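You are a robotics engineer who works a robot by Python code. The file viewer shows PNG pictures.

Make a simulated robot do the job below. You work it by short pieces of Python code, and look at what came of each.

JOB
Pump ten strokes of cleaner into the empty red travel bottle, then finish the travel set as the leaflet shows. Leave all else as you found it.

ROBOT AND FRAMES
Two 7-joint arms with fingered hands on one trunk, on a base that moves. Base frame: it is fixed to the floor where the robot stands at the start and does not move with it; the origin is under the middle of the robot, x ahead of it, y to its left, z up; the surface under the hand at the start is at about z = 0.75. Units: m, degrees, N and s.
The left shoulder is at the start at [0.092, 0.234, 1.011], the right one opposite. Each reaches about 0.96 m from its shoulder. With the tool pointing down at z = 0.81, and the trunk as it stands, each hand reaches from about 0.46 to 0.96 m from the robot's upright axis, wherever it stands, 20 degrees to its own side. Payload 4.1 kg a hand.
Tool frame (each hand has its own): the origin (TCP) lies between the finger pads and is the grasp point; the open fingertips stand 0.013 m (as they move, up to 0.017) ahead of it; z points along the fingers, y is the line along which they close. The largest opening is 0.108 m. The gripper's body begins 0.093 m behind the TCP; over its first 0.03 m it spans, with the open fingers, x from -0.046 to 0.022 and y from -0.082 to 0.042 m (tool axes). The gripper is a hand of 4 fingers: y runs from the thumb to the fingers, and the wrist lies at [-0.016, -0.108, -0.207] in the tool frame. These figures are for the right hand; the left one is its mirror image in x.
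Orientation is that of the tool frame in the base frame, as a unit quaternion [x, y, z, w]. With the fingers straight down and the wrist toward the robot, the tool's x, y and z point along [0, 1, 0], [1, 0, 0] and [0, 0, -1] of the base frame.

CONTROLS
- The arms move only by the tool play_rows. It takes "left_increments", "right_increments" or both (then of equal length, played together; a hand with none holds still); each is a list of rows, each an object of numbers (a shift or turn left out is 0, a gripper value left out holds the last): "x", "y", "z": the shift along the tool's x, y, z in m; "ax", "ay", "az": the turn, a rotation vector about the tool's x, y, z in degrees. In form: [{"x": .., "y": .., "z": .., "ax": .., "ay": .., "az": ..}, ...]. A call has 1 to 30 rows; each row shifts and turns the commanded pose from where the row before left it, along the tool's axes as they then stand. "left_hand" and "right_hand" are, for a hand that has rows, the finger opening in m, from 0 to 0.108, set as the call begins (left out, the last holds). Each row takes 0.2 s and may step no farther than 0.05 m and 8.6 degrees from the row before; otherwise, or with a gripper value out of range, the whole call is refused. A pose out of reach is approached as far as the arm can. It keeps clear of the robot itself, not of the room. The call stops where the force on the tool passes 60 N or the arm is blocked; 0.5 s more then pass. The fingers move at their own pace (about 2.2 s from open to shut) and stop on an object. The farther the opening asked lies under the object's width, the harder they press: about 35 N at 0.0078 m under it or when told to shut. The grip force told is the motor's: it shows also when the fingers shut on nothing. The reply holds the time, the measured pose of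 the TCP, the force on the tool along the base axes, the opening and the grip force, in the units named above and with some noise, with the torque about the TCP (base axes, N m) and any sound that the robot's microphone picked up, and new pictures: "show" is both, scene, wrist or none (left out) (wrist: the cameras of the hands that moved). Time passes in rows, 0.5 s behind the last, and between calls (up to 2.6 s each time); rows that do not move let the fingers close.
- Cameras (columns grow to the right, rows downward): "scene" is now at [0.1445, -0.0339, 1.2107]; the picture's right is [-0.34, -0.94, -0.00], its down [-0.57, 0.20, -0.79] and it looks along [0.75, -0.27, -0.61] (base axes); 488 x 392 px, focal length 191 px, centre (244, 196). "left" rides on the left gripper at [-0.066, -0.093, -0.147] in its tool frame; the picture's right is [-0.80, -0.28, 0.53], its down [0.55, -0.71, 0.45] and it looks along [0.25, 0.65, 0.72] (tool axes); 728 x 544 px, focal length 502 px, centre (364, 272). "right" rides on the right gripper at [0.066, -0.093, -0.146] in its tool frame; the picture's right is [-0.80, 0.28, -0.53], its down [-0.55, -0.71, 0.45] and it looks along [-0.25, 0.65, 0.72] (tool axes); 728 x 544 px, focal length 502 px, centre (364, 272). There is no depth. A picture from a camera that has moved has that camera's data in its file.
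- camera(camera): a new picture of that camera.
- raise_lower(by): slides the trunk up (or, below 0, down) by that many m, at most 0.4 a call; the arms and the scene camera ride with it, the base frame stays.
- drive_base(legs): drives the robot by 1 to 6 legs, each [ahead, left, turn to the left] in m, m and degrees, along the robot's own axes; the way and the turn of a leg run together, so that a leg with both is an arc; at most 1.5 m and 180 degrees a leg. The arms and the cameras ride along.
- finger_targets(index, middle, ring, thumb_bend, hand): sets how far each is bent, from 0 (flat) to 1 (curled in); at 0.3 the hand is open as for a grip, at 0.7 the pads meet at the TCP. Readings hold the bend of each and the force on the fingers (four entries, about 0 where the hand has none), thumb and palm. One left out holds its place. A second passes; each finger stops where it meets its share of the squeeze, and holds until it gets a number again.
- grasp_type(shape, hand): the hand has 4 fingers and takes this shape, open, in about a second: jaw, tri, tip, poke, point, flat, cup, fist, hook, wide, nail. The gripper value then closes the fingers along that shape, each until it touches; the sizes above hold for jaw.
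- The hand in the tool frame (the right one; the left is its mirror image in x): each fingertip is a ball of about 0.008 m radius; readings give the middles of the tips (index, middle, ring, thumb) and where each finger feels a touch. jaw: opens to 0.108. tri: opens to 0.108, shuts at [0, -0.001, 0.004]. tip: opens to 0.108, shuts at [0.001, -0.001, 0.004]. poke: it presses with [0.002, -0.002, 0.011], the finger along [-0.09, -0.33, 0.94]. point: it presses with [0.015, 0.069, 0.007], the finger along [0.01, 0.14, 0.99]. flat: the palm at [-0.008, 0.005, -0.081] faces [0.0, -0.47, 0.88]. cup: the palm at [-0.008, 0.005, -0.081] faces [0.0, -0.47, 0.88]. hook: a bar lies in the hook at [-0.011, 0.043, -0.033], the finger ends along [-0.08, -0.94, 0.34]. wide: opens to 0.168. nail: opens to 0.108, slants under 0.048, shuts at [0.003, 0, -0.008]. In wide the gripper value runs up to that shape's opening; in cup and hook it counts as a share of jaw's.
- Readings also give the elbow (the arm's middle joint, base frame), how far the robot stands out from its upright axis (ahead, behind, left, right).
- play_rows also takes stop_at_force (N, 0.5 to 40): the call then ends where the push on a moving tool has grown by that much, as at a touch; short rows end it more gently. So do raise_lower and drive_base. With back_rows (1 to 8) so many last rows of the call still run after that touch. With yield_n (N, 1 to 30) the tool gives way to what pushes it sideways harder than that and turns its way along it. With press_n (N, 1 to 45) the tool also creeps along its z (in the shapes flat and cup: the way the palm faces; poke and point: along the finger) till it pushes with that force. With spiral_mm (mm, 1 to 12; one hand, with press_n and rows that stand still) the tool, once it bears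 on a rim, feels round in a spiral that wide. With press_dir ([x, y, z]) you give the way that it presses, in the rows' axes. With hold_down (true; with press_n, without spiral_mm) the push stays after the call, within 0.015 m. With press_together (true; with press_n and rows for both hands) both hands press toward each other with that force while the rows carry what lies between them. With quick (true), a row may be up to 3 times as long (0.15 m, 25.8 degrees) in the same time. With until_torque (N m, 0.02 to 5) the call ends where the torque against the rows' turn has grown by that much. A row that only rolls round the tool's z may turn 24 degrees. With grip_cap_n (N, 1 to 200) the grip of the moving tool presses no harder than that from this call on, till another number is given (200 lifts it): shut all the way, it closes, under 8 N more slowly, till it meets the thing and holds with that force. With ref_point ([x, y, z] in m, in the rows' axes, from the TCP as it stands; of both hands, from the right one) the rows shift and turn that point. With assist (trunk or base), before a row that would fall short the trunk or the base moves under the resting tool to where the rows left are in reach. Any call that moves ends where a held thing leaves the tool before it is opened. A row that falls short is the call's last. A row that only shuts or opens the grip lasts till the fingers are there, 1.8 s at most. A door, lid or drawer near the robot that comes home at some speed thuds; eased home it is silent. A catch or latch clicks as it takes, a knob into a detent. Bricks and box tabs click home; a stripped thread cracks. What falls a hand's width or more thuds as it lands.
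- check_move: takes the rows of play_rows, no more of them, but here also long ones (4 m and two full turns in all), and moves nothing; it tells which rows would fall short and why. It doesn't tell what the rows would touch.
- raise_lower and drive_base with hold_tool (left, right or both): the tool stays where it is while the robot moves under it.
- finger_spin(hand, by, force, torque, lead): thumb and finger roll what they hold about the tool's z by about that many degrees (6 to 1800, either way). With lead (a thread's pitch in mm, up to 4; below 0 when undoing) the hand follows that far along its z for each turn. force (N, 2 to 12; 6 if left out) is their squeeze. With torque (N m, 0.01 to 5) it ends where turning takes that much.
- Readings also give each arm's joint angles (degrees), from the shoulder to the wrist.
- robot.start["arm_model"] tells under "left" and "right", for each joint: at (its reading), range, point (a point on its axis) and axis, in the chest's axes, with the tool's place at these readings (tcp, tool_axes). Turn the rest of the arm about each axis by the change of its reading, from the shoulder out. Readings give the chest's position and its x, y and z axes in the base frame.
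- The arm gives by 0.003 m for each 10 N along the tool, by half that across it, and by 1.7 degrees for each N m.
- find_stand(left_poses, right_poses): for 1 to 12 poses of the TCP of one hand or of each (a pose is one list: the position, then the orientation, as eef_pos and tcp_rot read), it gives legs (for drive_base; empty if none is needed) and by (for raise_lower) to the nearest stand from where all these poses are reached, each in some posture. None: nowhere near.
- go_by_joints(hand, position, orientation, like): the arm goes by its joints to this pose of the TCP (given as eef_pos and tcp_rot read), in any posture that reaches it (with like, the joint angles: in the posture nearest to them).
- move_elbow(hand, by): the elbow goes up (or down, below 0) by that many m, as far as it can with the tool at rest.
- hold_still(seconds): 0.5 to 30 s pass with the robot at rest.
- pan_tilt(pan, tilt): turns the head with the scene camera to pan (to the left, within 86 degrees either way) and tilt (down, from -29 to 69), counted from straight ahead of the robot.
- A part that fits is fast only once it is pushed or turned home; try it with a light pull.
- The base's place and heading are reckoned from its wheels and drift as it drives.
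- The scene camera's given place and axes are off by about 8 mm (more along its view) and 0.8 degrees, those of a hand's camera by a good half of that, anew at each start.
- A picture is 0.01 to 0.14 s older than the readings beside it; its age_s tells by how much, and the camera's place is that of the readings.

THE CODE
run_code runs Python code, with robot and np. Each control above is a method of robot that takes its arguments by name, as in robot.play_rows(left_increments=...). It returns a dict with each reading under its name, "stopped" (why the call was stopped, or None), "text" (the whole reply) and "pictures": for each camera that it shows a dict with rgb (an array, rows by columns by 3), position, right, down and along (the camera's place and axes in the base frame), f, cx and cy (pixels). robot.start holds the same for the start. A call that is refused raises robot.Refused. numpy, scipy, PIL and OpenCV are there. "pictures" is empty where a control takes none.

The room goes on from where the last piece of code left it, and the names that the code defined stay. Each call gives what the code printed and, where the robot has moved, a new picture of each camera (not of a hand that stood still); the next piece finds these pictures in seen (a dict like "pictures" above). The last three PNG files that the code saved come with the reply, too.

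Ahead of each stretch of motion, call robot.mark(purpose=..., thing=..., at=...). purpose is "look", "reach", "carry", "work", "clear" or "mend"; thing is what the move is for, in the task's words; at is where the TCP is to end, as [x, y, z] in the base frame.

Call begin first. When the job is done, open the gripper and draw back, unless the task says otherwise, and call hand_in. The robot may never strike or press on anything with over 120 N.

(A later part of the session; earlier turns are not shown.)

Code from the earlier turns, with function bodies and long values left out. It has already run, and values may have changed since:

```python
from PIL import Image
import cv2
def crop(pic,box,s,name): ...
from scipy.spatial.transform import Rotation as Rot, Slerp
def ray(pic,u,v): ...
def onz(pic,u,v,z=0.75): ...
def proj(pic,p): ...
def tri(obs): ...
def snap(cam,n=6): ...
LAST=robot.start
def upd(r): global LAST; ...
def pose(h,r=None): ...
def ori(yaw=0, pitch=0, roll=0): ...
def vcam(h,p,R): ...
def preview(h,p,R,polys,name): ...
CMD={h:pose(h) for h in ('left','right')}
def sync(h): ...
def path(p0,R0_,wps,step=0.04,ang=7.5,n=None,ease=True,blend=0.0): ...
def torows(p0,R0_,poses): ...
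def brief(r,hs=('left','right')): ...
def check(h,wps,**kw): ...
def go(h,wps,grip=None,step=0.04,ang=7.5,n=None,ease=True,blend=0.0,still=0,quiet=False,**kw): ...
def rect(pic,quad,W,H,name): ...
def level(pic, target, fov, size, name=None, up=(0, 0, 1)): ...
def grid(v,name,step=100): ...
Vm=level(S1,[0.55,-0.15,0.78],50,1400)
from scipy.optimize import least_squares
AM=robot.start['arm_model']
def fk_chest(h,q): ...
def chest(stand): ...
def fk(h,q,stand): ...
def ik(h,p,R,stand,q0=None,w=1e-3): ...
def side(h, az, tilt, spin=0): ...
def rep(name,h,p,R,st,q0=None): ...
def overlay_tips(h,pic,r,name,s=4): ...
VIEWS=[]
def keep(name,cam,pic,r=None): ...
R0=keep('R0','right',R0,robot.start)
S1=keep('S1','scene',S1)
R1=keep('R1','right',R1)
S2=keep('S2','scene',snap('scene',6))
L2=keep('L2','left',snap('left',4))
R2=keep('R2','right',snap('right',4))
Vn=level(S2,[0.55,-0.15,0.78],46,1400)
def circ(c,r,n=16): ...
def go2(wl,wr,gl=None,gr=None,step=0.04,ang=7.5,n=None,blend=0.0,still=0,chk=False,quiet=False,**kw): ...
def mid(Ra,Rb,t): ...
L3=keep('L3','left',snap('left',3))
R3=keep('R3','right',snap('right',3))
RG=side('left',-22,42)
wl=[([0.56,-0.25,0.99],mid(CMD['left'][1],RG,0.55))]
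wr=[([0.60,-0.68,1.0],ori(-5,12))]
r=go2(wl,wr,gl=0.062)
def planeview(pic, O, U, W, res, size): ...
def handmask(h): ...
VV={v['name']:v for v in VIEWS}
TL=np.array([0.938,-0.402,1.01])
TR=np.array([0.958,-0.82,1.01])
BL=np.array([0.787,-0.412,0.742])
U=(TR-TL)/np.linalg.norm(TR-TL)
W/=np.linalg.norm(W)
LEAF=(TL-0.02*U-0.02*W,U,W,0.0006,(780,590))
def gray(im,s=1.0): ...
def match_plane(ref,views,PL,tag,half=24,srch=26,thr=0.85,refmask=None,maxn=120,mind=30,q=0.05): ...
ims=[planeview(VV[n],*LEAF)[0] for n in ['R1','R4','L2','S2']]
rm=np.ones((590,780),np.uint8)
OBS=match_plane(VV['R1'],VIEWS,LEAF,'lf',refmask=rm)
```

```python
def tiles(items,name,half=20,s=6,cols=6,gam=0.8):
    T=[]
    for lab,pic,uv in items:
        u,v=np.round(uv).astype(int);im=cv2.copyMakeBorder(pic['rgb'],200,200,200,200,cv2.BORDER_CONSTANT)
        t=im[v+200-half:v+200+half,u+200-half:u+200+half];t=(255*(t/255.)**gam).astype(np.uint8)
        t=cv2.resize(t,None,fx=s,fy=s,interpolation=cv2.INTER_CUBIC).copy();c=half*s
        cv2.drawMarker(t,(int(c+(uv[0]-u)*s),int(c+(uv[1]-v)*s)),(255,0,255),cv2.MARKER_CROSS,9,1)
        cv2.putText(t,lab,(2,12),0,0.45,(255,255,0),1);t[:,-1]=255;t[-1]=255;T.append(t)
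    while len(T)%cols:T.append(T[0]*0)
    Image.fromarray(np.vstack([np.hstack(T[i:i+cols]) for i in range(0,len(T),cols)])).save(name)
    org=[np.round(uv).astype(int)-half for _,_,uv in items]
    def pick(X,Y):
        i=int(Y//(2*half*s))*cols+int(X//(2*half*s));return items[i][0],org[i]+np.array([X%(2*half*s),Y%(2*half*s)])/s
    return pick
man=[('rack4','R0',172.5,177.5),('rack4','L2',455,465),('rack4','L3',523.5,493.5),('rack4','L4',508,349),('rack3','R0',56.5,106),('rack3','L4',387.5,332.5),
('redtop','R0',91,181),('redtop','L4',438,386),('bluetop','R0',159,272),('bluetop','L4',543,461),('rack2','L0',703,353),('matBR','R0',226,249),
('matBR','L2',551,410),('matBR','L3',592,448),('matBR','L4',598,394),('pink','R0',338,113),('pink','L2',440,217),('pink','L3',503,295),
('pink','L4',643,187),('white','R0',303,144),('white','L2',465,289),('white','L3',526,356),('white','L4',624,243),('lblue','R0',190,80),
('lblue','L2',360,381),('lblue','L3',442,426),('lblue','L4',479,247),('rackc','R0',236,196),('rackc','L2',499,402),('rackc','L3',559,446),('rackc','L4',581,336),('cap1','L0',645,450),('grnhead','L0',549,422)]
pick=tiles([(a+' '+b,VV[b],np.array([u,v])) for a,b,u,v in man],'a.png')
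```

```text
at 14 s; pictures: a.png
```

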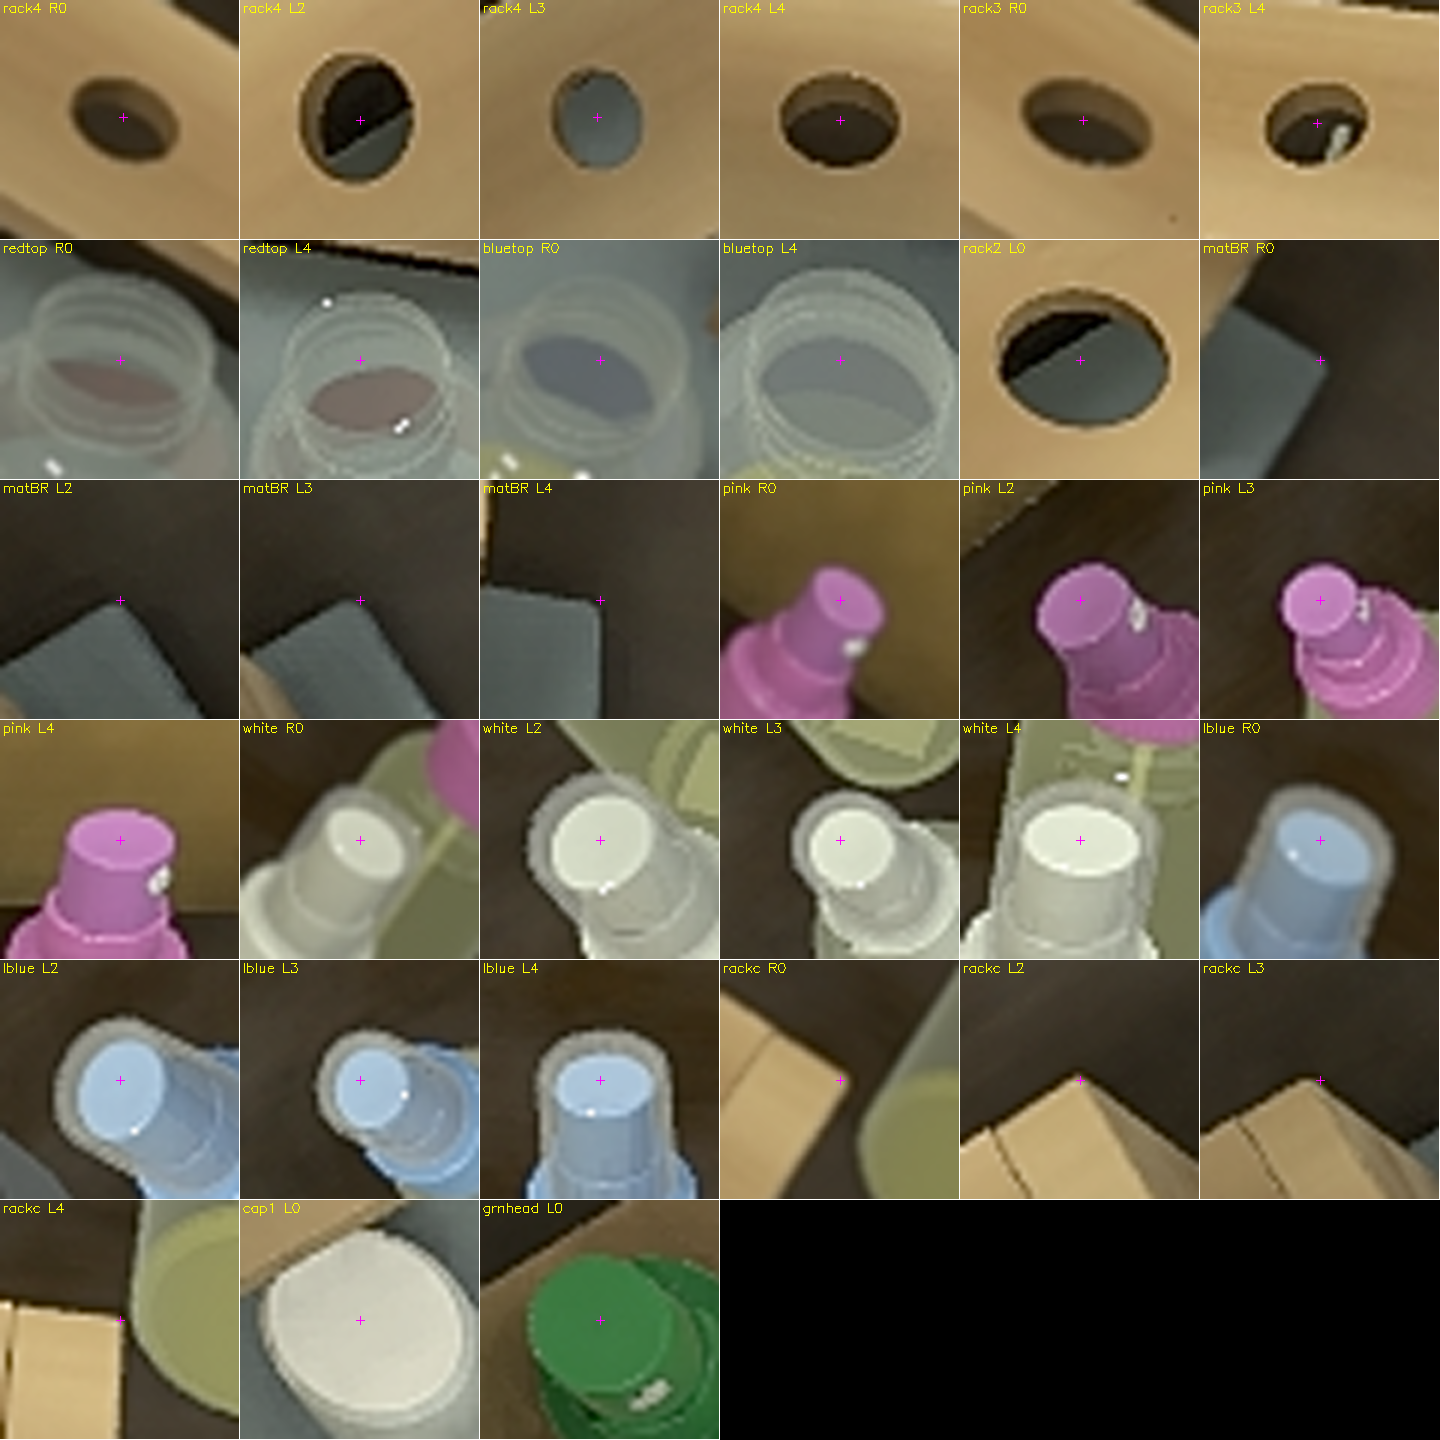

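```python
def addpicks(pick,pts):
    for X,Y in pts:
        lab,uv=pick(X,Y);a,b=lab.split();OBS.setdefault(a,{})[b]=uv
addpicks(pick,[(125,119),(356,118),(597,119),(840,120),(1086,123),(1317,125),(125,341),(369,352),(606,345),(848,346),(1084,358),(1328,368),
(119,600),(355,598),(601,602),(849,600),(1083,605),(1320,601),(122,839),(365,843),(602,842),(852,846),(1081,839),(1324,848),
(121,1090),(371,1089),(605,1085),(849,1077),(1079,1077),(1312,1078),(123,1319),(364,1321),(601,1324)])
def unlevel(v,src,u,w):
    o,d=ray(v,u,w);return proj(src,o+d)
for n,a,b in [('redhead',(437,610),(458,478)),('bluehead',(948,594),(876,690)),
 ('grnhead',(236,408),(506,260)),('cap1',(362,585),(568,472)),('cap2',(477,602),(634,530)),('cap3',(334,788),(374,605)),('cap4',(1220,833),(1049,1121)),
 ('hred',(519,1018),(300,849)),('hyel',(690,969),(453,902)),('hgrn',(851,925),(616,959)),('hblu',(1004,883),(791,1019)),
 ('cred',(741,770),(678,776)),('cblu',(783,642),(845,700)),('cyel',(1090,682),(1095,908)),
 ('matFR',(1305,914),(1104,1283)),('rack2',(471,437),(703,376)),('rack3',(672,400),(913,425)),('rack4',(861,363),(1135,478))]:
    OBS.setdefault(n,{})['S1']=unlevel(Vm,S1,*a);OBS[n]['S2']=unlevel(Vn,S2,*b)
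for v in VIEWS: v['st']=0 if v['name'][1:] in('0','1') else 1
from scipy.sparse import lil_matrix
CAL={c:np.zeros(6) for c in('scene','left','right')};STC={0:np.zeros(3),1:np.zeros(3)};REFST=1;VCOR={};PTS={}
def corr(v,cal=None,stc=None,vc=None):
    cal=CAL[v['cam']] if cal is None else cal
    stc=STC.get(v.get('st',REFST),np.zeros(3)) if stc is None else stc
    vc=VCOR.get(v.get('name'),np.zeros(6)) if vc is None else vc
    A=np.array([v['right'],v['down'],v['along']]).T;u,_,w=np.linalg.svd(A);A=u@w
    c=cal+vc;p=v['position']+A@c[:3];A=A@Rot.from_rotvec(c[3:]).as_matrix()
    if np.any(stc):
        Rz=Rot.from_rotvec([0,0,stc[2]]).as_matrix();c0=np.array([0.5,-0.2,0]);p=Rz@(p-c0)+c0+[stc[0],stc[1],0];A=Rz@A
    d=dict(v);d.update(position=p,right=A[:,0],down=A[:,1],along=A[:,2]);return d
def BA(extra=None,verbose=True,sv=(0.0005,0.08)):
    VV.update({v['name']:v for v in VIEWS})
    keys=[k for k,o in OBS.items() if len(o)>=2];vn=sorted({n for k in keys for n in OBS[k]});sts=[s for s in STC if s!=REFST];cams=['scene','left','right']
    X0=[PTS[k] if k in PTS else tri([(corr(VV[n]),*uv) for n,uv in OBS[k].items()])[0] for k in keys]
    x0=np.r_[np.concatenate([CAL[c] for c in cams]),np.concatenate([STC[s] for s in sts]),np.concatenate([VCOR.get(n,np.zeros(6)) for n in vn]),np.ravel(X0)]
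    o1=18;o2=o1+3*len(sts);o3=o2+6*len(vn)
    idx={n:[i for i,k in enumerate(keys) if n in OBS[k]] for n in vn};uvs={n:np.array([OBS[keys[i]][n] for i in idx[n]]) for n in vn}
    sig=np.r_[[.006]*2,.009,[np.radians(.6)]*3,([.003]*2+[.0045]+[np.radians(.35)]*3)*2,[.005,.005,np.radians(.5)]*len(sts),([sv[0]]*3+[np.radians(sv[1])]*3)*len(vn)]
    def cam(x,j):
        n=vn[j];v=VV[n];ci=cams.index(v['cam']);s=v['st']
        return corr(v,x[6*ci:6*ci+6],x[o1+3*sts.index(s):o1+3*sts.index(s)+3] if s in sts else np.zeros(3),x[o2+6*j:o2+6*j+6])
    def f(x):
        X=x[o3:].reshape(-1,3);res=[]
        for j,n in enumerate(vn):
            e=(proj(cam(x,j),X[idx[n]])-uvs[n]).ravel()/(0.35 if VV[n]['cam']=='scene' else 0.5)
            res.append(np.sign(e)*np.sqrt(4*(np.sqrt(1+e*e/2)-1)))
        res.append(x[:o3]/sig)
        if extra: res.append(extra({c:x[6*i:6*i+6] for i,c in enumerate(cams)},dict(zip(keys,X))))
        return np.concatenate(res)
    m=len(f(x0));Sp=lil_matrix((m,len(x0)),dtype=int);r0=0
    for j,n in enumerate(vn):
        ci=cams.index(VV[n]['cam']);k=2*len(idx[n]);Sp[r0:r0+k,6*ci:6*ci+6]=1;Sp[r0:r0+k,o1:o2]=1;Sp[r0:r0+k,o2+6*j:o2+6*j+6]=1
        for a,i in enumerate(idx[n]):Sp[r0+2*a:r0+2*a+2,o3+3*i:o3+3*i+3]=1
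        r0+=k
    for i in range(o3):Sp[r0+i,i]=1
    if extra:
        Sp[r0+o3:,:18]=1
        for k in getattr(extra,'keys',[]): i=keys.index(k);Sp[r0+o3:,o3+3*i:o3+3*i+3]=1
    from scipy.optimize._numdiff import approx_derivative,group_columns
    Sp=Sp.tocsr();gr=group_columns(Sp);x=x0.copy()
    for it in range(25):
        J=approx_derivative(f,x,method='2-point',abs_step=1e-7,sparsity=(Sp,gr));r_=f(x);Hs=(J.T@J).toarray()
        dx=-np.linalg.solve(Hs+1e-3*np.eye(len(x)),J.T@r_);t=1
        while (f(x+t*dx)**2).sum()>(r_**2).sum() and t>0.01:t/=2
        x+=t*dx
        if np.abs(t*dx[:o3]).max()<2e-6:break
    sd=np.sqrt(np.diag(np.linalg.inv(Hs+1e-3*np.eye(len(x)))))
    for i,c in enumerate(cams):CAL[c]=x[6*i:6*i+6].copy()
    for i,s in enumerate(sts):STC[s]=x[o1+3*i:o1+3*i+3].copy()
    for j,n in enumerate(vn):VCOR[n]=x[o2+6*j:o2+6*j+6].copy()
    X=x[o3:].reshape(-1,3);PTS.update({k:X[i].copy() for i,k in enumerate(keys)})
    u=np.r_[[1000]*3,[57.3]*3]
    for i,c in enumerate(cams):print(c,(CAL[c]*u).round(2),'+-',(sd[6*i:6*i+6]*u).round(2))
    for s in sts:print('stand',s,(STC[s]*[1000,1000,57.3]).round(2))
    if verbose:
        for j,n in enumerate(vn):
            e=proj(cam(x,j),X[idx[n]])-uvs[n];print(n,len(e),'rms',np.sqrt((e**2).mean()).round(2),(VCOR[n]*u).round(2))
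    return {k:sd[o3+3*i:o3+3*i+3] for i,k in enumerate(keys)}
sd=BA()
for k in PTS:
    if not k.startswith('lf'):print(k,PTS[k],(sd[k]*1000).round(1))
```

```text
scene [ 1.33 -0.95  2.89  0.48 -0.05 -0.25] +- [2.21 2.28 1.96 0.17 0.16 0.13]
left [-5.71  4.01  3.85  0.04  0.19 -0.08] +- [1.53 1.47 1.8  0.19 0.16 0.15]
right [ 5.32 -1.23 -1.09  0.26 -0.4  -0.18] +- [1.29 1.46 1.72 0.16 0.14 0.12]
stand 0 [-1.28 -6.87  0.01]
L0 3 rms 0.04 [ 0.01  0.   -0.   -0.    0.    0.01]
L2 17 rms 2.44 [ 0.08 -0.48 -0.14  0.13  0.05 -0.01]
L3 23 rms 4.32 [-0.18  0.32 -0.07 -0.03  0.02  0.  ]
L4 9 rms 0.24 [-0.06  0.27  0.25 -0.09 -0.06 -0.  ]
R0 27 rms 0.17 [-0.12 -0.23 -0.24  0.05  0.01 -0.03]
R1 81 rms 1.74 [0.35 0.09 0.17 0.01 0.04 0.01]
R2 5 rms 0.08 [-0.09  0.21 -0.   -0.04 -0.02 -0.04]
R3 6 rms 0.15 [-0.17  0.22 -0.09 -0.05 -0.06 -0.04]
R4 56 rms 0.15 [ 0.18 -0.33  0.15  0.05  0.01  0.09]
S0 54 rms 0.77 [-0.02 -0.04 -0.07  0.01  0.    0.  ]
S1 93 rms 0.62 [-0.04 -0.06  0.01  0.01  0.    0.02]
S2 99 rms 0.47 [ 0.04 -0.   -0.12  0.03  0.02  0.01]
S3 75 rms 0.73 [ 0.04  0.14  0.16 -0.06 -0.01  0.  ]
S4 79 rms 0.6 [-0.01 -0.03  0.03  0.01 -0.01 -0.03]
rack4 [ 0.6876 -0.2724  0.8383] [1.7 1.6 2.3]
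rack3 [ 0.6824 -0.1832  0.8386] [2.  1.9 2.5]
redtop [ 0.649  -0.2333  0.8365] [4.6 2.6 7.3]
bluetop [ 0.6133 -0.3067  0.841 ] [3.1 1.5 5.9]
rack2 [ 0.6766 -0.0934  0.8398] [1.8 2.  2.5]
matBR [ 0.7148 -0.3363  0.7606] [1.9 1.4 2.9]
pink [ 0.8514 -0.3496  0.8625] [2.3 1.6 2.4]
white [ 0.7819 -0.3385  0.8623] [2.  1.5 2.3]
lblue [ 0.7649 -0.2364  0.8589] [2.  1.8 2.4]
rackc [ 0.7091 -0.3181  0.8388] [1.8 1.5 2.4]
cap1 [ 0.6566 -0.038   0.7872] [1.9 2.2 2.8]
grnhead [ 0.6721 -0.0037  0.873 ] [2.  2.4 2.5]
redhead [ 0.5423 -0.0621  0.8641] [2.5 2.4 2.8]
bluehead [ 0.5037 -0.2358  0.8641] [2.3 1.8 2.8]
cap2 [ 0.6316 -0.0834  0.7878] [3.2 2.3 3.4]
cap3 [ 0.5431 -0.0137  0.7866] [2.7 2.6 3.3]
cap4 [ 0.4336 -0.3241  0.7868] [2.  1.7 3.4]
hred [ 0.4275 -0.0619  0.7821] [2.2 2.4 3.2]
hyel [ 0.4303 -0.1216  0.7828] [2.1 2.1 3.2]
hgrn [ 0.4335 -0.181   0.7823] [2.1 1.9 3.3]
hblu [ 0.4371 -0.2407  0.7815] [2.1 1.8 3.3]
cred [ 0.5113 -0.164   0.7866] [2.5 2.  3.3]
cblu [ 0.5751 -0.2016  0.7862] [2.9 1.9 3.4]
cyel [ 0.5184 -0.3134  0.7868] [2.5 1.7 3.4]
matFR [ 0.4081 -0.3527  0.7594] [1.9 1.7 3.6]
at 14 s; pictures: none, as the robot has not moved
```

```python
def prune(th=1.5):
    n=0
    for k in list(OBS):
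        if k not in PTS or not k[:2] in('lf','tb','hd'):continue
        for v in list(OBS[k]):
            if np.linalg.norm(proj(corr(VV[v]),PTS[k])-OBS[k][v])>th: del OBS[k][v];n+=1
        if len(OBS[k])<2: del OBS[k];PTS.pop(k)
    print('pruned',n)
prune(3);BA(verbose=False);prune(1.0);sd=BA()
def tipt(v,i):
    p,R=v['tool'];return p+R.apply(v['tips'][i])
items=[]
for n,ii in (('R1',(0,1)),('R4',(0,)),('L2',(0,1)),('L4',(0,1,3))):
    c=corr(VV[n],stc=np.zeros(3),vc=np.zeros(6))
    for i in ii: items.append((f'{n} {i}',VV[n],proj(c,tipt(VV[n],i))))
pick=tiles(items,'a.png',half=32,s=5,cols=4,gam=0.6)
def lathe(c,prof,axis=(0,0,1)):
    axis=np.array(axis,float);axis/=np.linalg.norm(axis);u=np.cross(axis,[0.3,0.9,0.1]);u/=np.linalg.norm(u);w=np.cross(axis,u)
    a=np.linspace(0,2*np.pi,40,endpoint=False)
    return [np.array(c)+axis*h+r*(np.outer(np.cos(a),u)+np.outer(np.sin(a),w)) for h,r in prof]
def show(v,target,fov,size,polys=(),name=None,gam=0.8,c=None,up=(0,0,1)):
    V=level(c or corr(v),target,fov,size,up=up);im=(255*(V['rgb']/255.)**gam).astype(np.uint8)
    for pl in polys:
        q=proj(V,pl)-.5
        if len(pl)==1: cv2.drawMarker(im,tuple(q[0].round().astype(int).tolist()),(255,0,255),cv2.MARKER_CROSS,11,1)
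        elif len(pl)>=30:
            for x in q: cv2.circle(im,(int(round(x[0]*8)),int(round(x[1]*8))),8,(255,0,255),-1,cv2.LINE_AA,3)
        else: cv2.polylines(im,[(q*8).round().astype(np.int32)],len(pl)>2,(255,0,255),1,cv2.LINE_AA,3)
    V['im']=im
    if name:Image.fromarray(im).save(name)
    return V
def cat(Vs,name,cols=None):
    T=[v['im'] for v in Vs];cols=cols or len(T)
    while len(T)%cols:T.append(T[0]*0)
    Image.fromarray(np.vstack([np.hstack(T[i:i+cols]) for i in range(0,len(T),cols)])).save(name)
A=[show(VV[n],[0.642,-0.236,0.805],16,700) for n in('R0','L4')]+[show(VV[n],[0.608,-0.306,0.805],18,700) for n in('R0','L4')];cat(A,'b.png',2)
B=[show(VV['R1'],[0.685,-0.63,0.84],24,750),show(VV['R4'],[0.685,-0.63,0.84],32,750)];cat(B,'c.png')
```

```text
pruned 21
scene [-2.16 -0.81  3.16  0.56  0.13 -0.27] +- [2.21 2.28 1.96 0.17 0.16 0.13]
left [-4.54  1.08  3.46 -0.23 -0.21  0.05] +- [1.52 1.48 1.79 0.19 0.16 0.15]
right [ 5.08 -2.68 -1.71  0.26 -0.3  -0.23] +- [1.29 1.46 1.72 0.16 0.14 0.12]
stand 0 [-1.49 -5.84 -0.02]
pruned 5
scene [-2.24 -0.11  3.39  0.61  0.13 -0.27] +- [2.21 2.3  1.97 0.17 0.16 0.13]
left [-4.58  1.17  3.69 -0.21 -0.2   0.06] +- [1.52 1.48 1.79 0.19 0.16 0.15]
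right [ 5.1  -2.68 -1.6   0.27 -0.3  -0.24] +- [1.29 1.46 1.72 0.16 0.14 0.12]
stand 0 [-1.44 -5.57 -0.04]
L0 3 rms 0.03 [-0.14  0.08  0.06 -0.01 -0.02  0.01]
L2 15 rms 0.09 [ 0.04 -0.45 -0.12  0.07  0.   -0.03]
L3 20 rms 0.12 [ 0.09  0.18  0.04 -0.02  0.03  0.02]
L4 9 rms 0.15 [-0.12  0.22  0.07 -0.05 -0.02 -0.  ]
R0 27 rms 0.11 [-0.03 -0.11 -0.05  0.02 -0.01  0.  ]
R1 77 rms 0.07 [ 0.31  0.08  0.01 -0.    0.05 -0.02]
R2 5 rms 0.05 [-0.06  0.19  0.02 -0.04 -0.01 -0.03]
R3 6 rms 0.05 [-0.18  0.07 -0.1  -0.01 -0.06 -0.02]
R4 55 rms 0.06 [ 0.11 -0.3   0.11  0.04  0.02  0.06]
S0 52 rms 0.08 [-0.01 -0.03 -0.03  0.01  0.01  0.  ]
S1 89 rms 0.08 [ 0.04 -0.    0.09  0.    0.   -0.  ]
S2 96 rms 0.08 [ 0.06 -0.05 -0.1   0.03  0.02  0.02]
S3 71 rms 0.09 [-0.01  0.12  0.13 -0.05 -0.02 -0.  ]
S4 75 rms 0.1 [-0.1  -0.03 -0.07  0.03 -0.02 -0.02]
at 14 s; pictures: a.png, b.png, c.png
```

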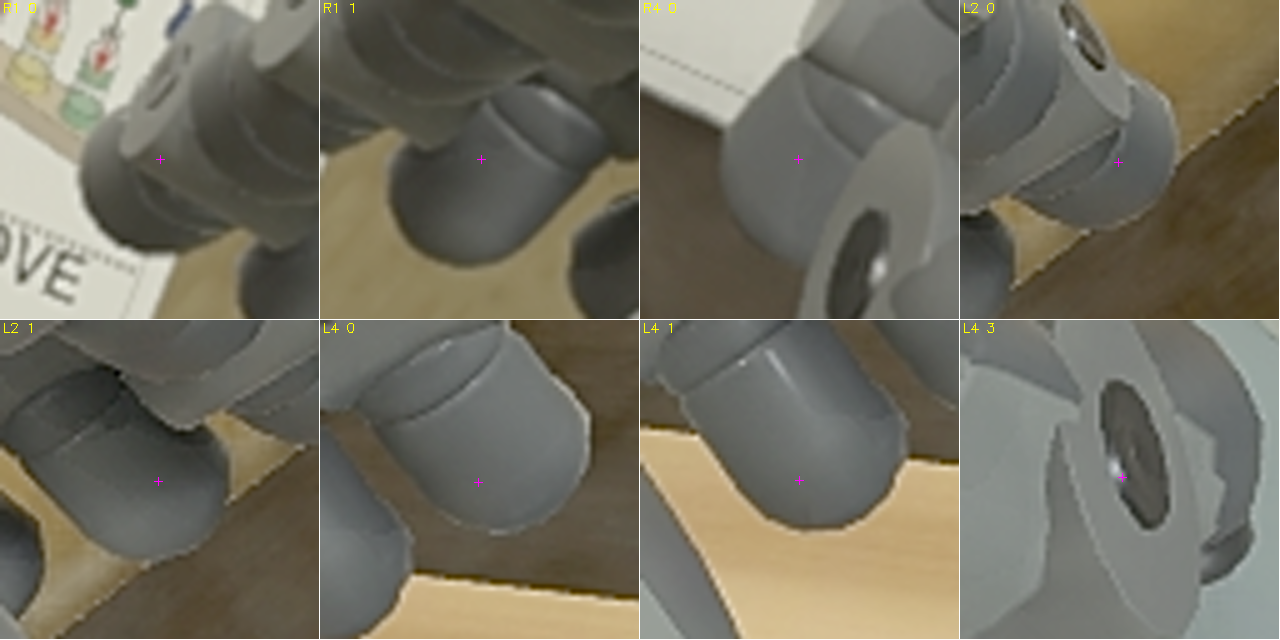

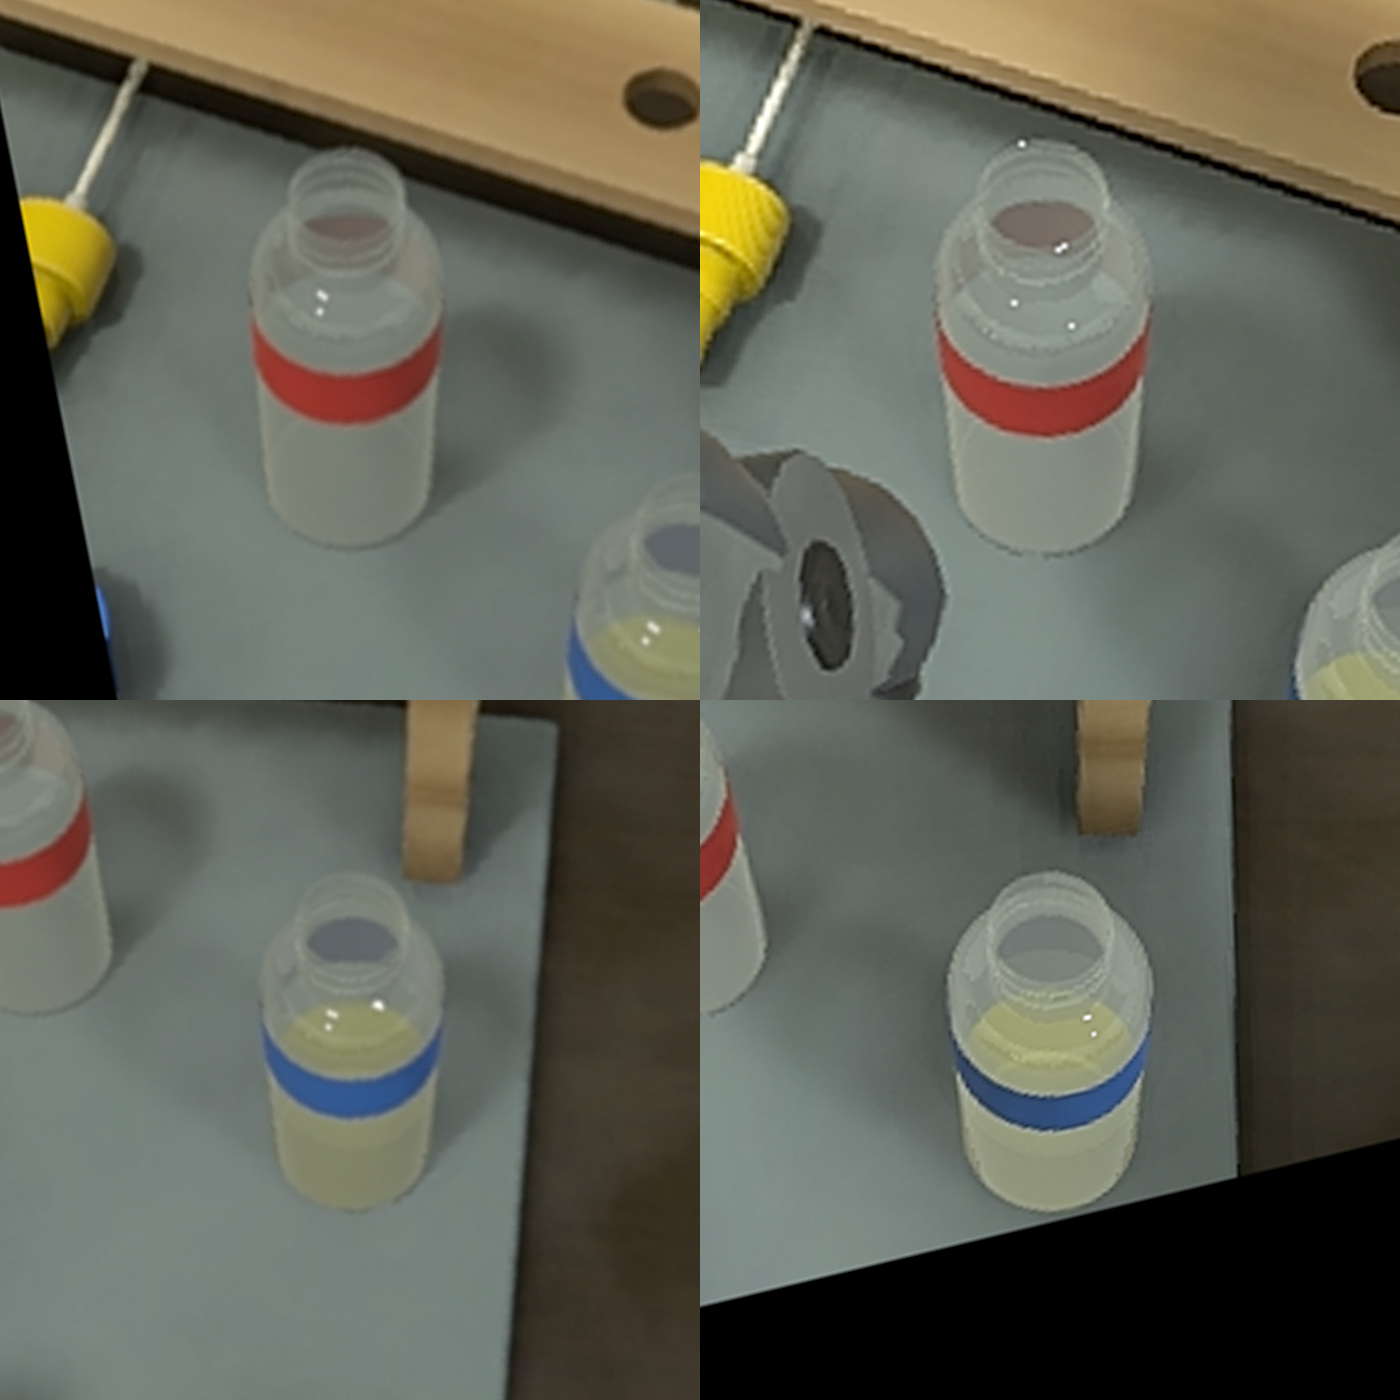

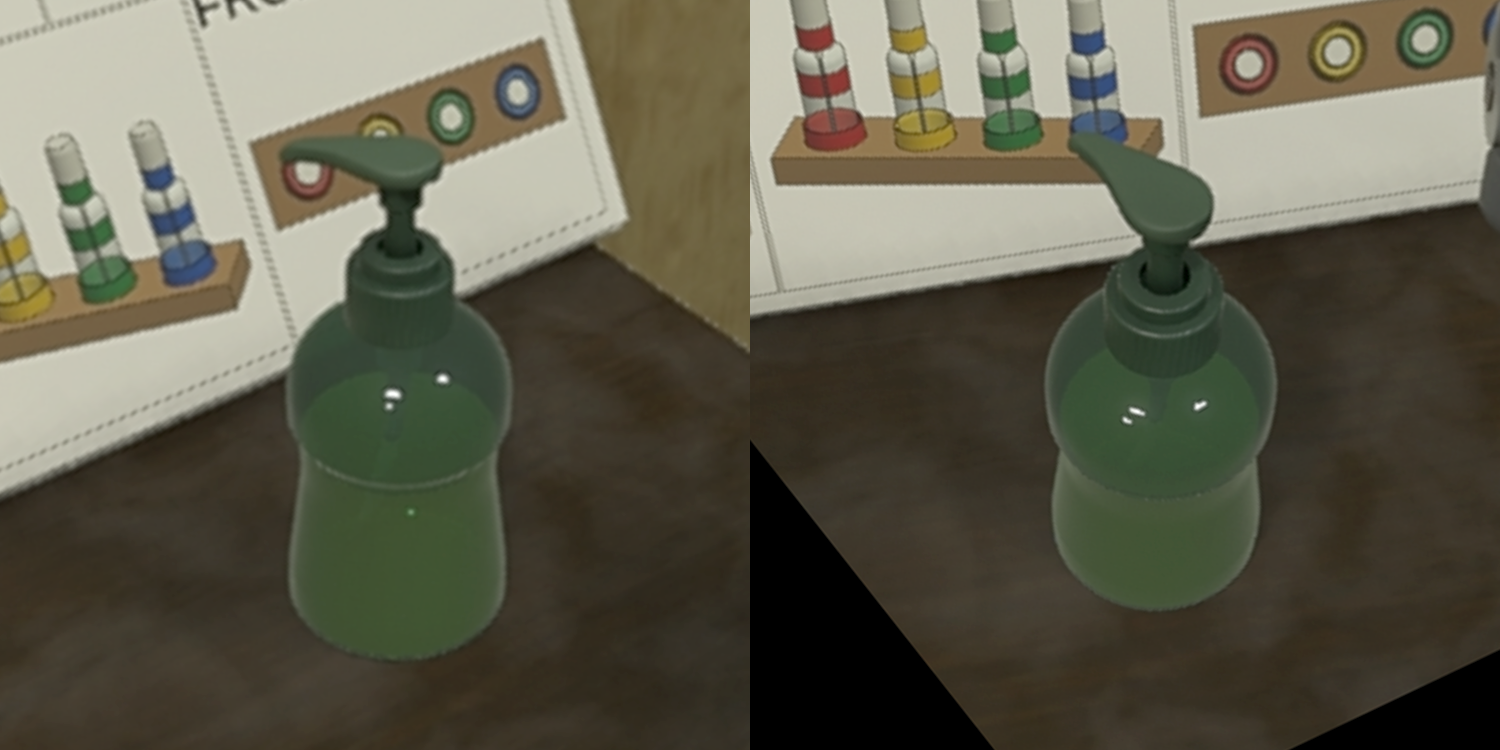

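```python
TIPOBS=[]
for X,Y in [(155,177),(468,190),(800,183),(1100,152),(150,484),(502,447),(818,447)]:
    lab,uv=pick(X,Y);n,i=lab.split();TIPOBS.append((n,int(i),uv))
def extra(cal,X):
    return np.concatenate([(proj(corr(VV[n],cal[VV[n]['cam']],np.zeros(3),np.zeros(6)),tipt(VV[n],i))-uv)/3.0 for n,i,uv in TIPOBS])
def addlv(name,V,src,u,w):
    o,d=ray(V,u,w);OBS.setdefault(name,{})[src]=proj(corr(VV[src]),o+d)
addlv('dcollar',B[0],'R1',400,248);addlv('dcollar',B[1],'R4',415,276)
addlv('dtip',B[0],'R1',286,153);addlv('dtip',B[1],'R4',325,143)
del OBS['redtop'],OBS['bluetop'];PTS.pop('redtop');PTS.pop('bluetop')
addlv('redtop',A[0],'R0',347,193);addlv('redtop',A[1],'L4',344,190)
def raw(V,src,u,w):
    o,d=ray(V,u,w);return (src,proj(corr(VV[src]),o+d))
def edge_fit(obs,f,x0):
    pass
sil={'band_up':[raw(A[0],'R0',347,373),raw(A[1],'L4',344,385)],'band_lo':[raw(A[0],'R0',347,424),raw(A[1],'L4',344,436)],'bot':[raw(A[0],'R0',347,547),raw(A[1],'L4',344,553)],
 'rim_far':[raw(A[0],'R0',347,148),raw(A[1],'L4',344,139)],'side':[raw(A[0],'R0',251,310),raw(A[0],'R0',442,310),raw(A[1],'L4',237,310),raw(A[1],'L4',452,310)],
 'neck':[raw(A[0],'R0',289,193),raw(A[0],'R0',404,193),raw(A[1],'L4',279,192),raw(A[1],'L4',410,192)],
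 'dtop':[raw(B[0],'R1',402,160),raw(B[1],'R4',416,197)],'dbody':[raw(B[0],'R1',286,395),raw(B[0],'R1',513,395),raw(B[1],'R4',296,385),raw(B[1],'R4',527,385)],
 'dbase':[raw(B[0],'R1',288,585),raw(B[0],'R1',506,585),raw(B[1],'R4',302,510),raw(B[1],'R4',510,510)],'dfront':[raw(B[0],'R1',398,661),raw(B[1],'R4',406,611)]}
sd=BA(extra,verbose=False);print(extra(CAL,None).round(1)*3)
for k in PTS:
    if not k.startswith('lf'):print(k,PTS[k],(sd[k]*1000).round(1))
def closest(src,uv,c):
    o,d=ray(corr(VV[src]),*uv);t=((np.array(c[:2])-o[:2])@d[:2])/(d[:2]@d[:2]);p=o+t*d;n=np.array([-d[1],d[0]])/np.linalg.norm(d[:2]);return round((p[:2]-c[:2])@n,4),round(p[2],4)
def oncyl(src,uv,c,r,far=False):
    o,d=ray(corr(VV[src]),*uv);a=d[:2]@d[:2];b=(o[:2]-c[:2])@d[:2];cc=((o[:2]-c[:2])**2).sum()-r*r;t=(-b+(1 if far else -1)*np.sqrt(b*b-a*cc))/a;return round((o+t*d)[2],4)
for k in('dtop','dbody','dbase'):print(k,[closest(s,uv,PTS['dcollar']) for s,uv in sil[k]])
print('dfront',[oncyl(s,uv,PTS['dcollar'],0.031) for s,uv in sil['dfront']])
c=np.array([0.640,-0.237])
for k in('side','neck'):print(k,[closest(s,uv,c) for s,uv in sil[k]])
for k in('band_up','band_lo','bot'):print(k,[oncyl(s,uv,c,0.016) for s,uv in sil[k]])
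print('rim',[oncyl(s,uv,c,0.009,True) for s,uv in sil['rim_far']])
```

```text
scene [-2.16 -0.48  2.81  0.58  0.08 -0.36] +- [1.98 2.15 1.57 0.16 0.15 0.11]
left [-4.7   2.49  3.33 -0.16 -0.27 -0.06] +- [0.88 0.93 1.6  0.19 0.16 0.12]
right [ 5.32 -4.23 -2.11  0.23 -0.35 -0.35] +- [0.78 0.89 1.55 0.15 0.13 0.1 ]
stand 0 [-2.25 -6.04 -0.01]
[ 1.2 -0.3  2.7 -3.  -0.6 -1.2  4.5 -0.6  2.7 -3.  -3.9  4.2 -2.7  3.9]
rack4 [ 0.6884 -0.2704  0.8383] [1.5 1.  2.1]
rack3 [ 0.683  -0.1808  0.8386] [1.8 1.4 2.4]
rack2 [ 0.6771 -0.0914  0.8396] [1.7 1.5 2.3]
matBR [ 0.7162 -0.3341  0.7596] [1.8 0.9 2.7]
pink [ 0.8534 -0.3473  0.8619] [2.2 0.9 2.2]
white [ 0.7834 -0.3364  0.862 ] [1.8 0.9 2.1]
lblue [ 0.7659 -0.234   0.8589] [1.8 1.2 2.2]
rackc [ 0.7103 -0.3162  0.8386] [1.6 0.9 2.2]
cap1 [ 0.6571 -0.0356  0.7866] [1.7 1.7 2.6]
grnhead [ 0.6724 -0.0017  0.8725] [1.8 1.7 2.4]
redhead [ 0.5435 -0.0594  0.863 ] [2.4 1.9 2.7]
bluehead [ 0.5045 -0.2335  0.8636] [2.2 1.4 2.7]
cap2 [ 0.6329 -0.081   0.7867] [3.1 1.8 3.3]
cap3 [ 0.5444 -0.0111  0.7851] [2.6 2.1 3.1]
cap4 [ 0.4341 -0.3221  0.7866] [1.9 1.4 3.2]
hred [ 0.4285 -0.0593  0.7806] [2.  1.9 3.1]
hyel [ 0.4313 -0.1193  0.7816] [2.  1.7 3.1]
hgrn [ 0.4344 -0.1788  0.7813] [2.  1.6 3.2]
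hblu [ 0.4378 -0.2386  0.7809] [2.  1.4 3.2]
cred [ 0.5123 -0.1618  0.7857] [2.4 1.6 3.2]
cblu [ 0.5762 -0.1995  0.7856] [2.8 1.5 3.2]
cyel [ 0.5191 -0.3115  0.7866] [2.4 1.4 3.2]
matFR [ 0.4086 -0.3508  0.7593] [1.9 1.5 3.4]
dcollar [ 0.6885 -0.6398  0.8775] [1.8 0.9 2. ]
dtip [ 0.7158 -0.6206  0.8993] [1.9 0.8 1.9]
redtop [ 0.6434 -0.2339  0.8462] [4.4 2.3 7.2]
dtop [(np.float64(-0.0002), np.float64(0.905)), (np.float64(0.0005), np.float64(0.9065))]
dbody [(np.float64(0.0324), np.float64(0.8284)), (np.float64(-0.0329), np.float64(0.8295)), (np.float64(0.032), np.float64(0.8336)), (np.float64(-0.0321), np.float64(0.8385))]
dbase [(np.float64(0.034), np.float64(0.753)), (np.float64(-0.0344), np.float64(0.7544)), (np.float64(0.0335), np.float64(0.7627)), (np.float64(-0.0336), np.float64(0.7689))]
dfront [np.float64(0.7493), np.float64(0.7455)]
side [(np.float64(0.017), np.float64(0.8217)), (np.float64(-0.0143), np.float64(0.8213)), (np.float64(0.0172), np.float64(0.823)), (np.float64(-0.0144), np.float64(0.8224))]
neck [(np.float64(0.0102), np.float64(0.8526)), (np.float64(-0.0075), np.float64(0.8524)), (np.float64(0.0103), np.float64(0.8533)), (np.float64(-0.0076), np.float64(0.853))]
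band_up [np.float64(0.8256), np.float64(0.8266)]
band_lo [np.float64(0.8101), np.float64(0.8107)]
bot [np.float64(0.768), np.float64(0.769)]
rim [np.float64(0.8518), np.float64(0.8522)]
at 14 s; pictures: none, as the robot has not moved
```

```python
RG=side('left',-8,38); zt=RG.apply([0,0,1])
G=np.array([0.6445,-0.234,0.808])-0.004*zt
PRE=G-0.05*zt+[0,0,0.035]
RP=ori(30,19); TIPR=np.array([0.0028,0.0033,0.0038])
HEAD=np.array([0.6885,-0.640,0.906])
HOV=HEAD+[-0.012,-0.010,0.008+0.045]-RP.apply(TIPR)
wl=[(PRE,RG)];wr=[(HOV,RP)]
go2(wl+[(G,RG)],wr,chk=True)
print(PRE,G,HOV)
```

```text
10 left hand would fall short: row 5, 6, 7 (row 5: joint 6, 7 at its end (1 is at the shoulder); short by 0.013 m and 5.0 degrees; another posture of the arm reaches the last pose; with assist the robot looks for a place from which the rows are in reach)
left fingertips at the last pose, as now bent (base frame): [[0.656, -0.196, 0.815], [0.642, -0.194, 0.804], [0.583, -0.233, 0.843], [0.635, -0.272, 0.808]]
right fingertips at the last pose, as now bent (base frame): [[0.672, -0.65, 0.96], [0.66, -0.672, 1.01], [0.662, -0.69, 1.017], [0.654, -0.657, 1.003]]
[ 0.6116 -0.2294  0.8856] [ 0.6421 -0.2337  0.8112] [ 0.6741 -0.6546  0.9615]
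at 14 s; pictures: scene
```

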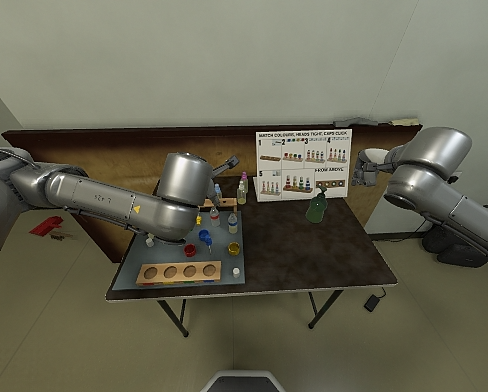

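```python
R_now=CMD['left'][1]
print('slow');check('left',[(PRE,RG),(G,RG)],ang=3,step=0.02)
print('down first');check('left',[([0.59,-0.235,0.91],mid(R_now,RG,0.35)),(PRE,RG),(G,RG)],ang=4,step=0.025)
for az,th in((-14,38),(-12,42),(-16,40)):
    Rg=side('left',az,th);print(az,th);check('left',[([0.59,-0.235,0.91],mid(R_now,Rg,0.4)),(PRE,Rg),(G,Rg)],ang=4,step=0.025)
st=(-0.0026,-0.3455,-0.4,0.15)
rep('pre','left',PRE,RG,st);rep('g','left',G,RG,st)
```

```text
slow
21 left hand would fall short: row 10, 11, 12, 13, 14, 15, 16 (row 10: joint 6, 7 at its end (1 is at the shoulder); short by 0.005 m and 2.0 degrees; another posture of the arm reaches the last pose; with assist the robot looks for a place from which the rows are in reach)
left fingertips at the last pose, as now bent (base frame): [[0.657, -0.197, 0.816], [0.643, -0.195, 0.805], [0.583, -0.234, 0.844], [0.635, -0.272, 0.808]]
down first
16 left hand would fall short: row 9, 10, 11, 12 (row 9: joint 6, 7 at its end (1 is at the shoulder); short by 0.003 m and 4.0 degrees; another posture of the arm reaches the last pose; with assist the robot looks for a place from which the rows are in reach)
left fingertips at the last pose, as now bent (base frame): [[0.656, -0.196, 0.816], [0.642, -0.194, 0.804], [0.583, -0.233, 0.844], [0.635, -0.272, 0.808]]
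-14 38
15 left hand would fall short: row 10, 11 (row 10: joint 6, 7 at its end (1 is at the shoulder); short by 0.003 m and 3.0 degrees; another posture of the arm reaches the last pose; with assist the robot looks for a place from which the rows are in reach)
left fingertips at the last pose, as now bent (base frame): [[0.66, -0.198, 0.815], [0.647, -0.195, 0.804], [0.583, -0.227, 0.844], [0.631, -0.271, 0.808]]
-12 42
16 left hand would fall short: row 10, 11, 12 (row 10: joint 6, 7 at its end (1 is at the shoulder); short by 0.002 m and 3.0 degrees; another posture of the arm reaches the last pose; with assist the robot looks for a place from which the rows are in reach)
left fingertips at the last pose, as now bent (base frame): [[0.659, -0.198, 0.816], [0.646, -0.195, 0.804], [0.581, -0.229, 0.839], [0.632, -0.272, 0.808]]
-16 40
15 left hand would fall short: row 10, 11 (row 10: joint 6, 7 at its end (1 is at the shoulder); short by 0.004 m and 4.0 degrees; another posture of the arm reaches the last pose; with assist the robot looks for a place from which the rows are in reach)
left fingertips at the last pose, as now bent (base frame): [[0.661, -0.199, 0.816], [0.648, -0.195, 0.804], [0.582, -0.225, 0.841], [0.63, -0.271, 0.808]]
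pre           left   e= 17.2  9.0 mg=  0.0 [  58.   40.  -75.  123.   23. -115.  172.] elb [0.4  0.06 1.01] wr [ 0.46 -0.28  1.04]
g             left   e=  4.2  2.0 mg=  0.0 [  53.   31.  -76.  109.   15. -115.  172.] elb [0.4  0.01 0.96] wr [ 0.49 -0.31  0.96]
at 14 s; pictures: scene
```

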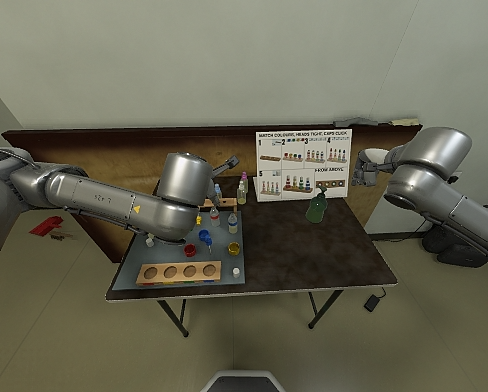

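```python
def swivel(h,pts):
    s,e,w=pts[1],pts[3],pts[5];a=(w-s)/np.linalg.norm(w-s);d=np.array([0,0,-1.]);d-=a*(d@a);d/=np.linalg.norm(d)
    o=np.cross(a,d)*(1 if h=='left' else -1);v=e-s
    return np.degrees(np.arctan2(v@o,v@d))
def scan(name,h,p,R,st,sw=range(0,121,15)):
    rg=np.array(AM[h]['range'],float);q=np.array([20,0,-30,100,-40,-90,110.]);out=[]
    for t in sw:
        def f(q):
            a,A,pts=fk(h,q,st);return np.r_[(a-p)*10,Rot.from_matrix(A@R.as_matrix().T).as_rotvec()*2,(swivel(h,pts)-t)/50]
        s=least_squares(f,q,x_scale=50,max_nfev=40);q=s.x.copy();q=(q+180)%360-180
        mg=np.minimum(q-rg[:,0],rg[:,1]-q);out.append(f'{t}:{mg.min():.0f}(j{mg.argmin()+1})' if s.cost<1e-6 else f'{t}:x')
    print(f'{name:12s}',' '.join(out))
print(swivel('left',fk('left',LAST['left_joint angles'],st)[2]))
scan('now','left',*CMD['left'],st)
for az in(-8,-15,-22):
    for th in (38,45):
        scan(f'pre{az},{th}','left',PRE,side('left',az,th),st);scan(f'g{az},{th}','left',G,side('left',az,th),st)
scan('lift','left',np.array([0.62,-0.25,0.93]),side('left',-20,38),st)
scan('fill-145','left',np.array([0.735,-0.607,0.85]),side('left',-145,5),st)
scan('fill-120','left',np.array([0.735,-0.607,0.85]),side('left',-120,5),st)
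```

```text
86.31217079275675
now          0:-5(j6) 15:-12(j6) 30:-14(j6) 45:-13(j6) 60:-9(j6) 75:-1(j6) 90:1(j4) 105:1(j4) 120:1(j4)
pre-8,38     0:7(j6) 15:-3(j6) 30:-11(j6) 45:-15(j6) 60:-15(j6) 75:-11(j6) 90:-4(j6) 105:5(j6) 120:16(j6)
g-8,38       0:15(j2) 15:8(j6) 30:1(j6) 45:-3(j6) 60:-4(j6) 75:-6(j7) 90:3(j7) 105:12(j6) 120:21(j6)
pre-8,45     0:13(j6) 15:3(j6) 30:-5(j6) 45:-11(j6) 60:-13(j6) 75:-11(j6) 90:-5(j6) 105:3(j6) 120:13(j6)
g-8,45       0:16(j2) 15:14(j6) 30:6(j6) 45:1(j6) 60:-1(j6) 75:-6(j7) 90:3(j6) 105:10(j6) 120:18(j6)
pre-15,38    0:10(j6) 15:1(j6) 30:-6(j6) 45:-10(j6) 60:-10(j6) 75:-6(j6) 90:-2(j7) 105:9(j6) 120:16(j4)
g-15,38      0:16(j2) 15:13(j6) 30:7(j6) 45:3(j6) 60:2(j6) 75:-0(j7) 90:-3(j7) 105:8(j7) 120:18(j7)
pre-15,45    0:16(j2) 15:7(j6) 30:-0(j6) 45:-5(j6) 60:-7(j6) 75:-5(j6) 90:-0(j6) 105:7(j6) 120:15(j4)
g-15,45      0:17(j2) 15:19(j6) 30:12(j6) 45:7(j6) 60:5(j6) 75:-4(j7) 90:2(j7) 105:14(j6) 120:21(j6)
pre-22,38    0:13(j6) 15:5(j6) 30:-1(j6) 45:-4(j6) 60:-4(j6) 75:-1(j6) 90:-8(j7) 105:4(j7) 120:14(j4)
g-22,38      0:18(j2) 15:18(j6) 30:12(j6) 45:9(j6) 60:8(j6) 75:6(j7) 90:-7(j7) 105:3(j7) 120:14(j7)
pre-22,45    0:17(j2) 15:12(j6) 30:6(j6) 45:1(j6) 60:-0(j6) 75:1(j6) 90:-4(j7) 105:9(j7) 120:13(j4)
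g-22,45      0:19(j2) 15:25(j6) 30:18(j6) 45:14(j6) 60:11(j6) 75:2(j7) 90:-4(j7) 105:9(j7) 120:20(j7)
lift         0:7(j6) 15:-1(j6) 30:-8(j6) 45:-11(j6) 60:-10(j6) 75:-6(j6) 90:-7(j7) 105:3(j7) 120:12(j7)
fill-145     0:10(j2) 15:11(j2) 30:12(j2) 45:13(j2) 60:14(j2) 75:14(j2) 90:15(j2) 105:15(j2) 120:15(j2)
fill-120     0:3(j2) 15:7(j2) 30:11(j2) 45:15(j2) 60:18(j2) 75:20(j2) 90:22(j2) 105:22(j2) 120:21(j2)
at 14 s; pictures: none, as the robot has not moved
```

```python
robot.mark(purpose='reach',thing='empty red travel bottle',at=G.tolist())
r=upd(robot.move_elbow(hand='left',by=0.13));brief(r,('left',));print(r['left_elbow'],swivel('left',fk('left',LAST['left_joint angles'],st)[2]))
go2([(PRE,RG),(G,RG)],wr,chk=True)
```

```text
left p [ 0.5588 -0.2503  0.991 ] z [ 0.321 -0.252 -0.913] y [0.791 0.601 0.113] F [0.6, -0.7, 0.2] T [0.03, -0.01, -0.01] w 0.0623 g 0.0 ff [0.0, 0.1, 0.0, 0.0, 0.0, 0.0] J [98.2, 55.2, -100.6, 143.7, 43.3, -93.0, 159.1]
[0.4087, 0.077, 1.2667] 108.68171045127546
10 left hand would fall short: row 5, 6, 7 (row 5: joint 6, 7 at its end (1 is at the shoulder); short by 0.013 m and 5.0 degrees; another posture of the arm reaches the last pose; with assist the robot looks for a place from which the rows are in reach)
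left fingertips at the last pose, as now bent (base frame): [[0.656, -0.196, 0.815], [0.642, -0.194, 0.804], [0.583, -0.233, 0.843], [0.635, -0.272, 0.808]]
right fingertips at the last pose, as now bent (base frame): [[0.672, -0.65, 0.96], [0.66, -0.672, 1.01], [0.662, -0.69, 1.017], [0.654, -0.657, 1.003]]
at 15 s; pictures: scene
```

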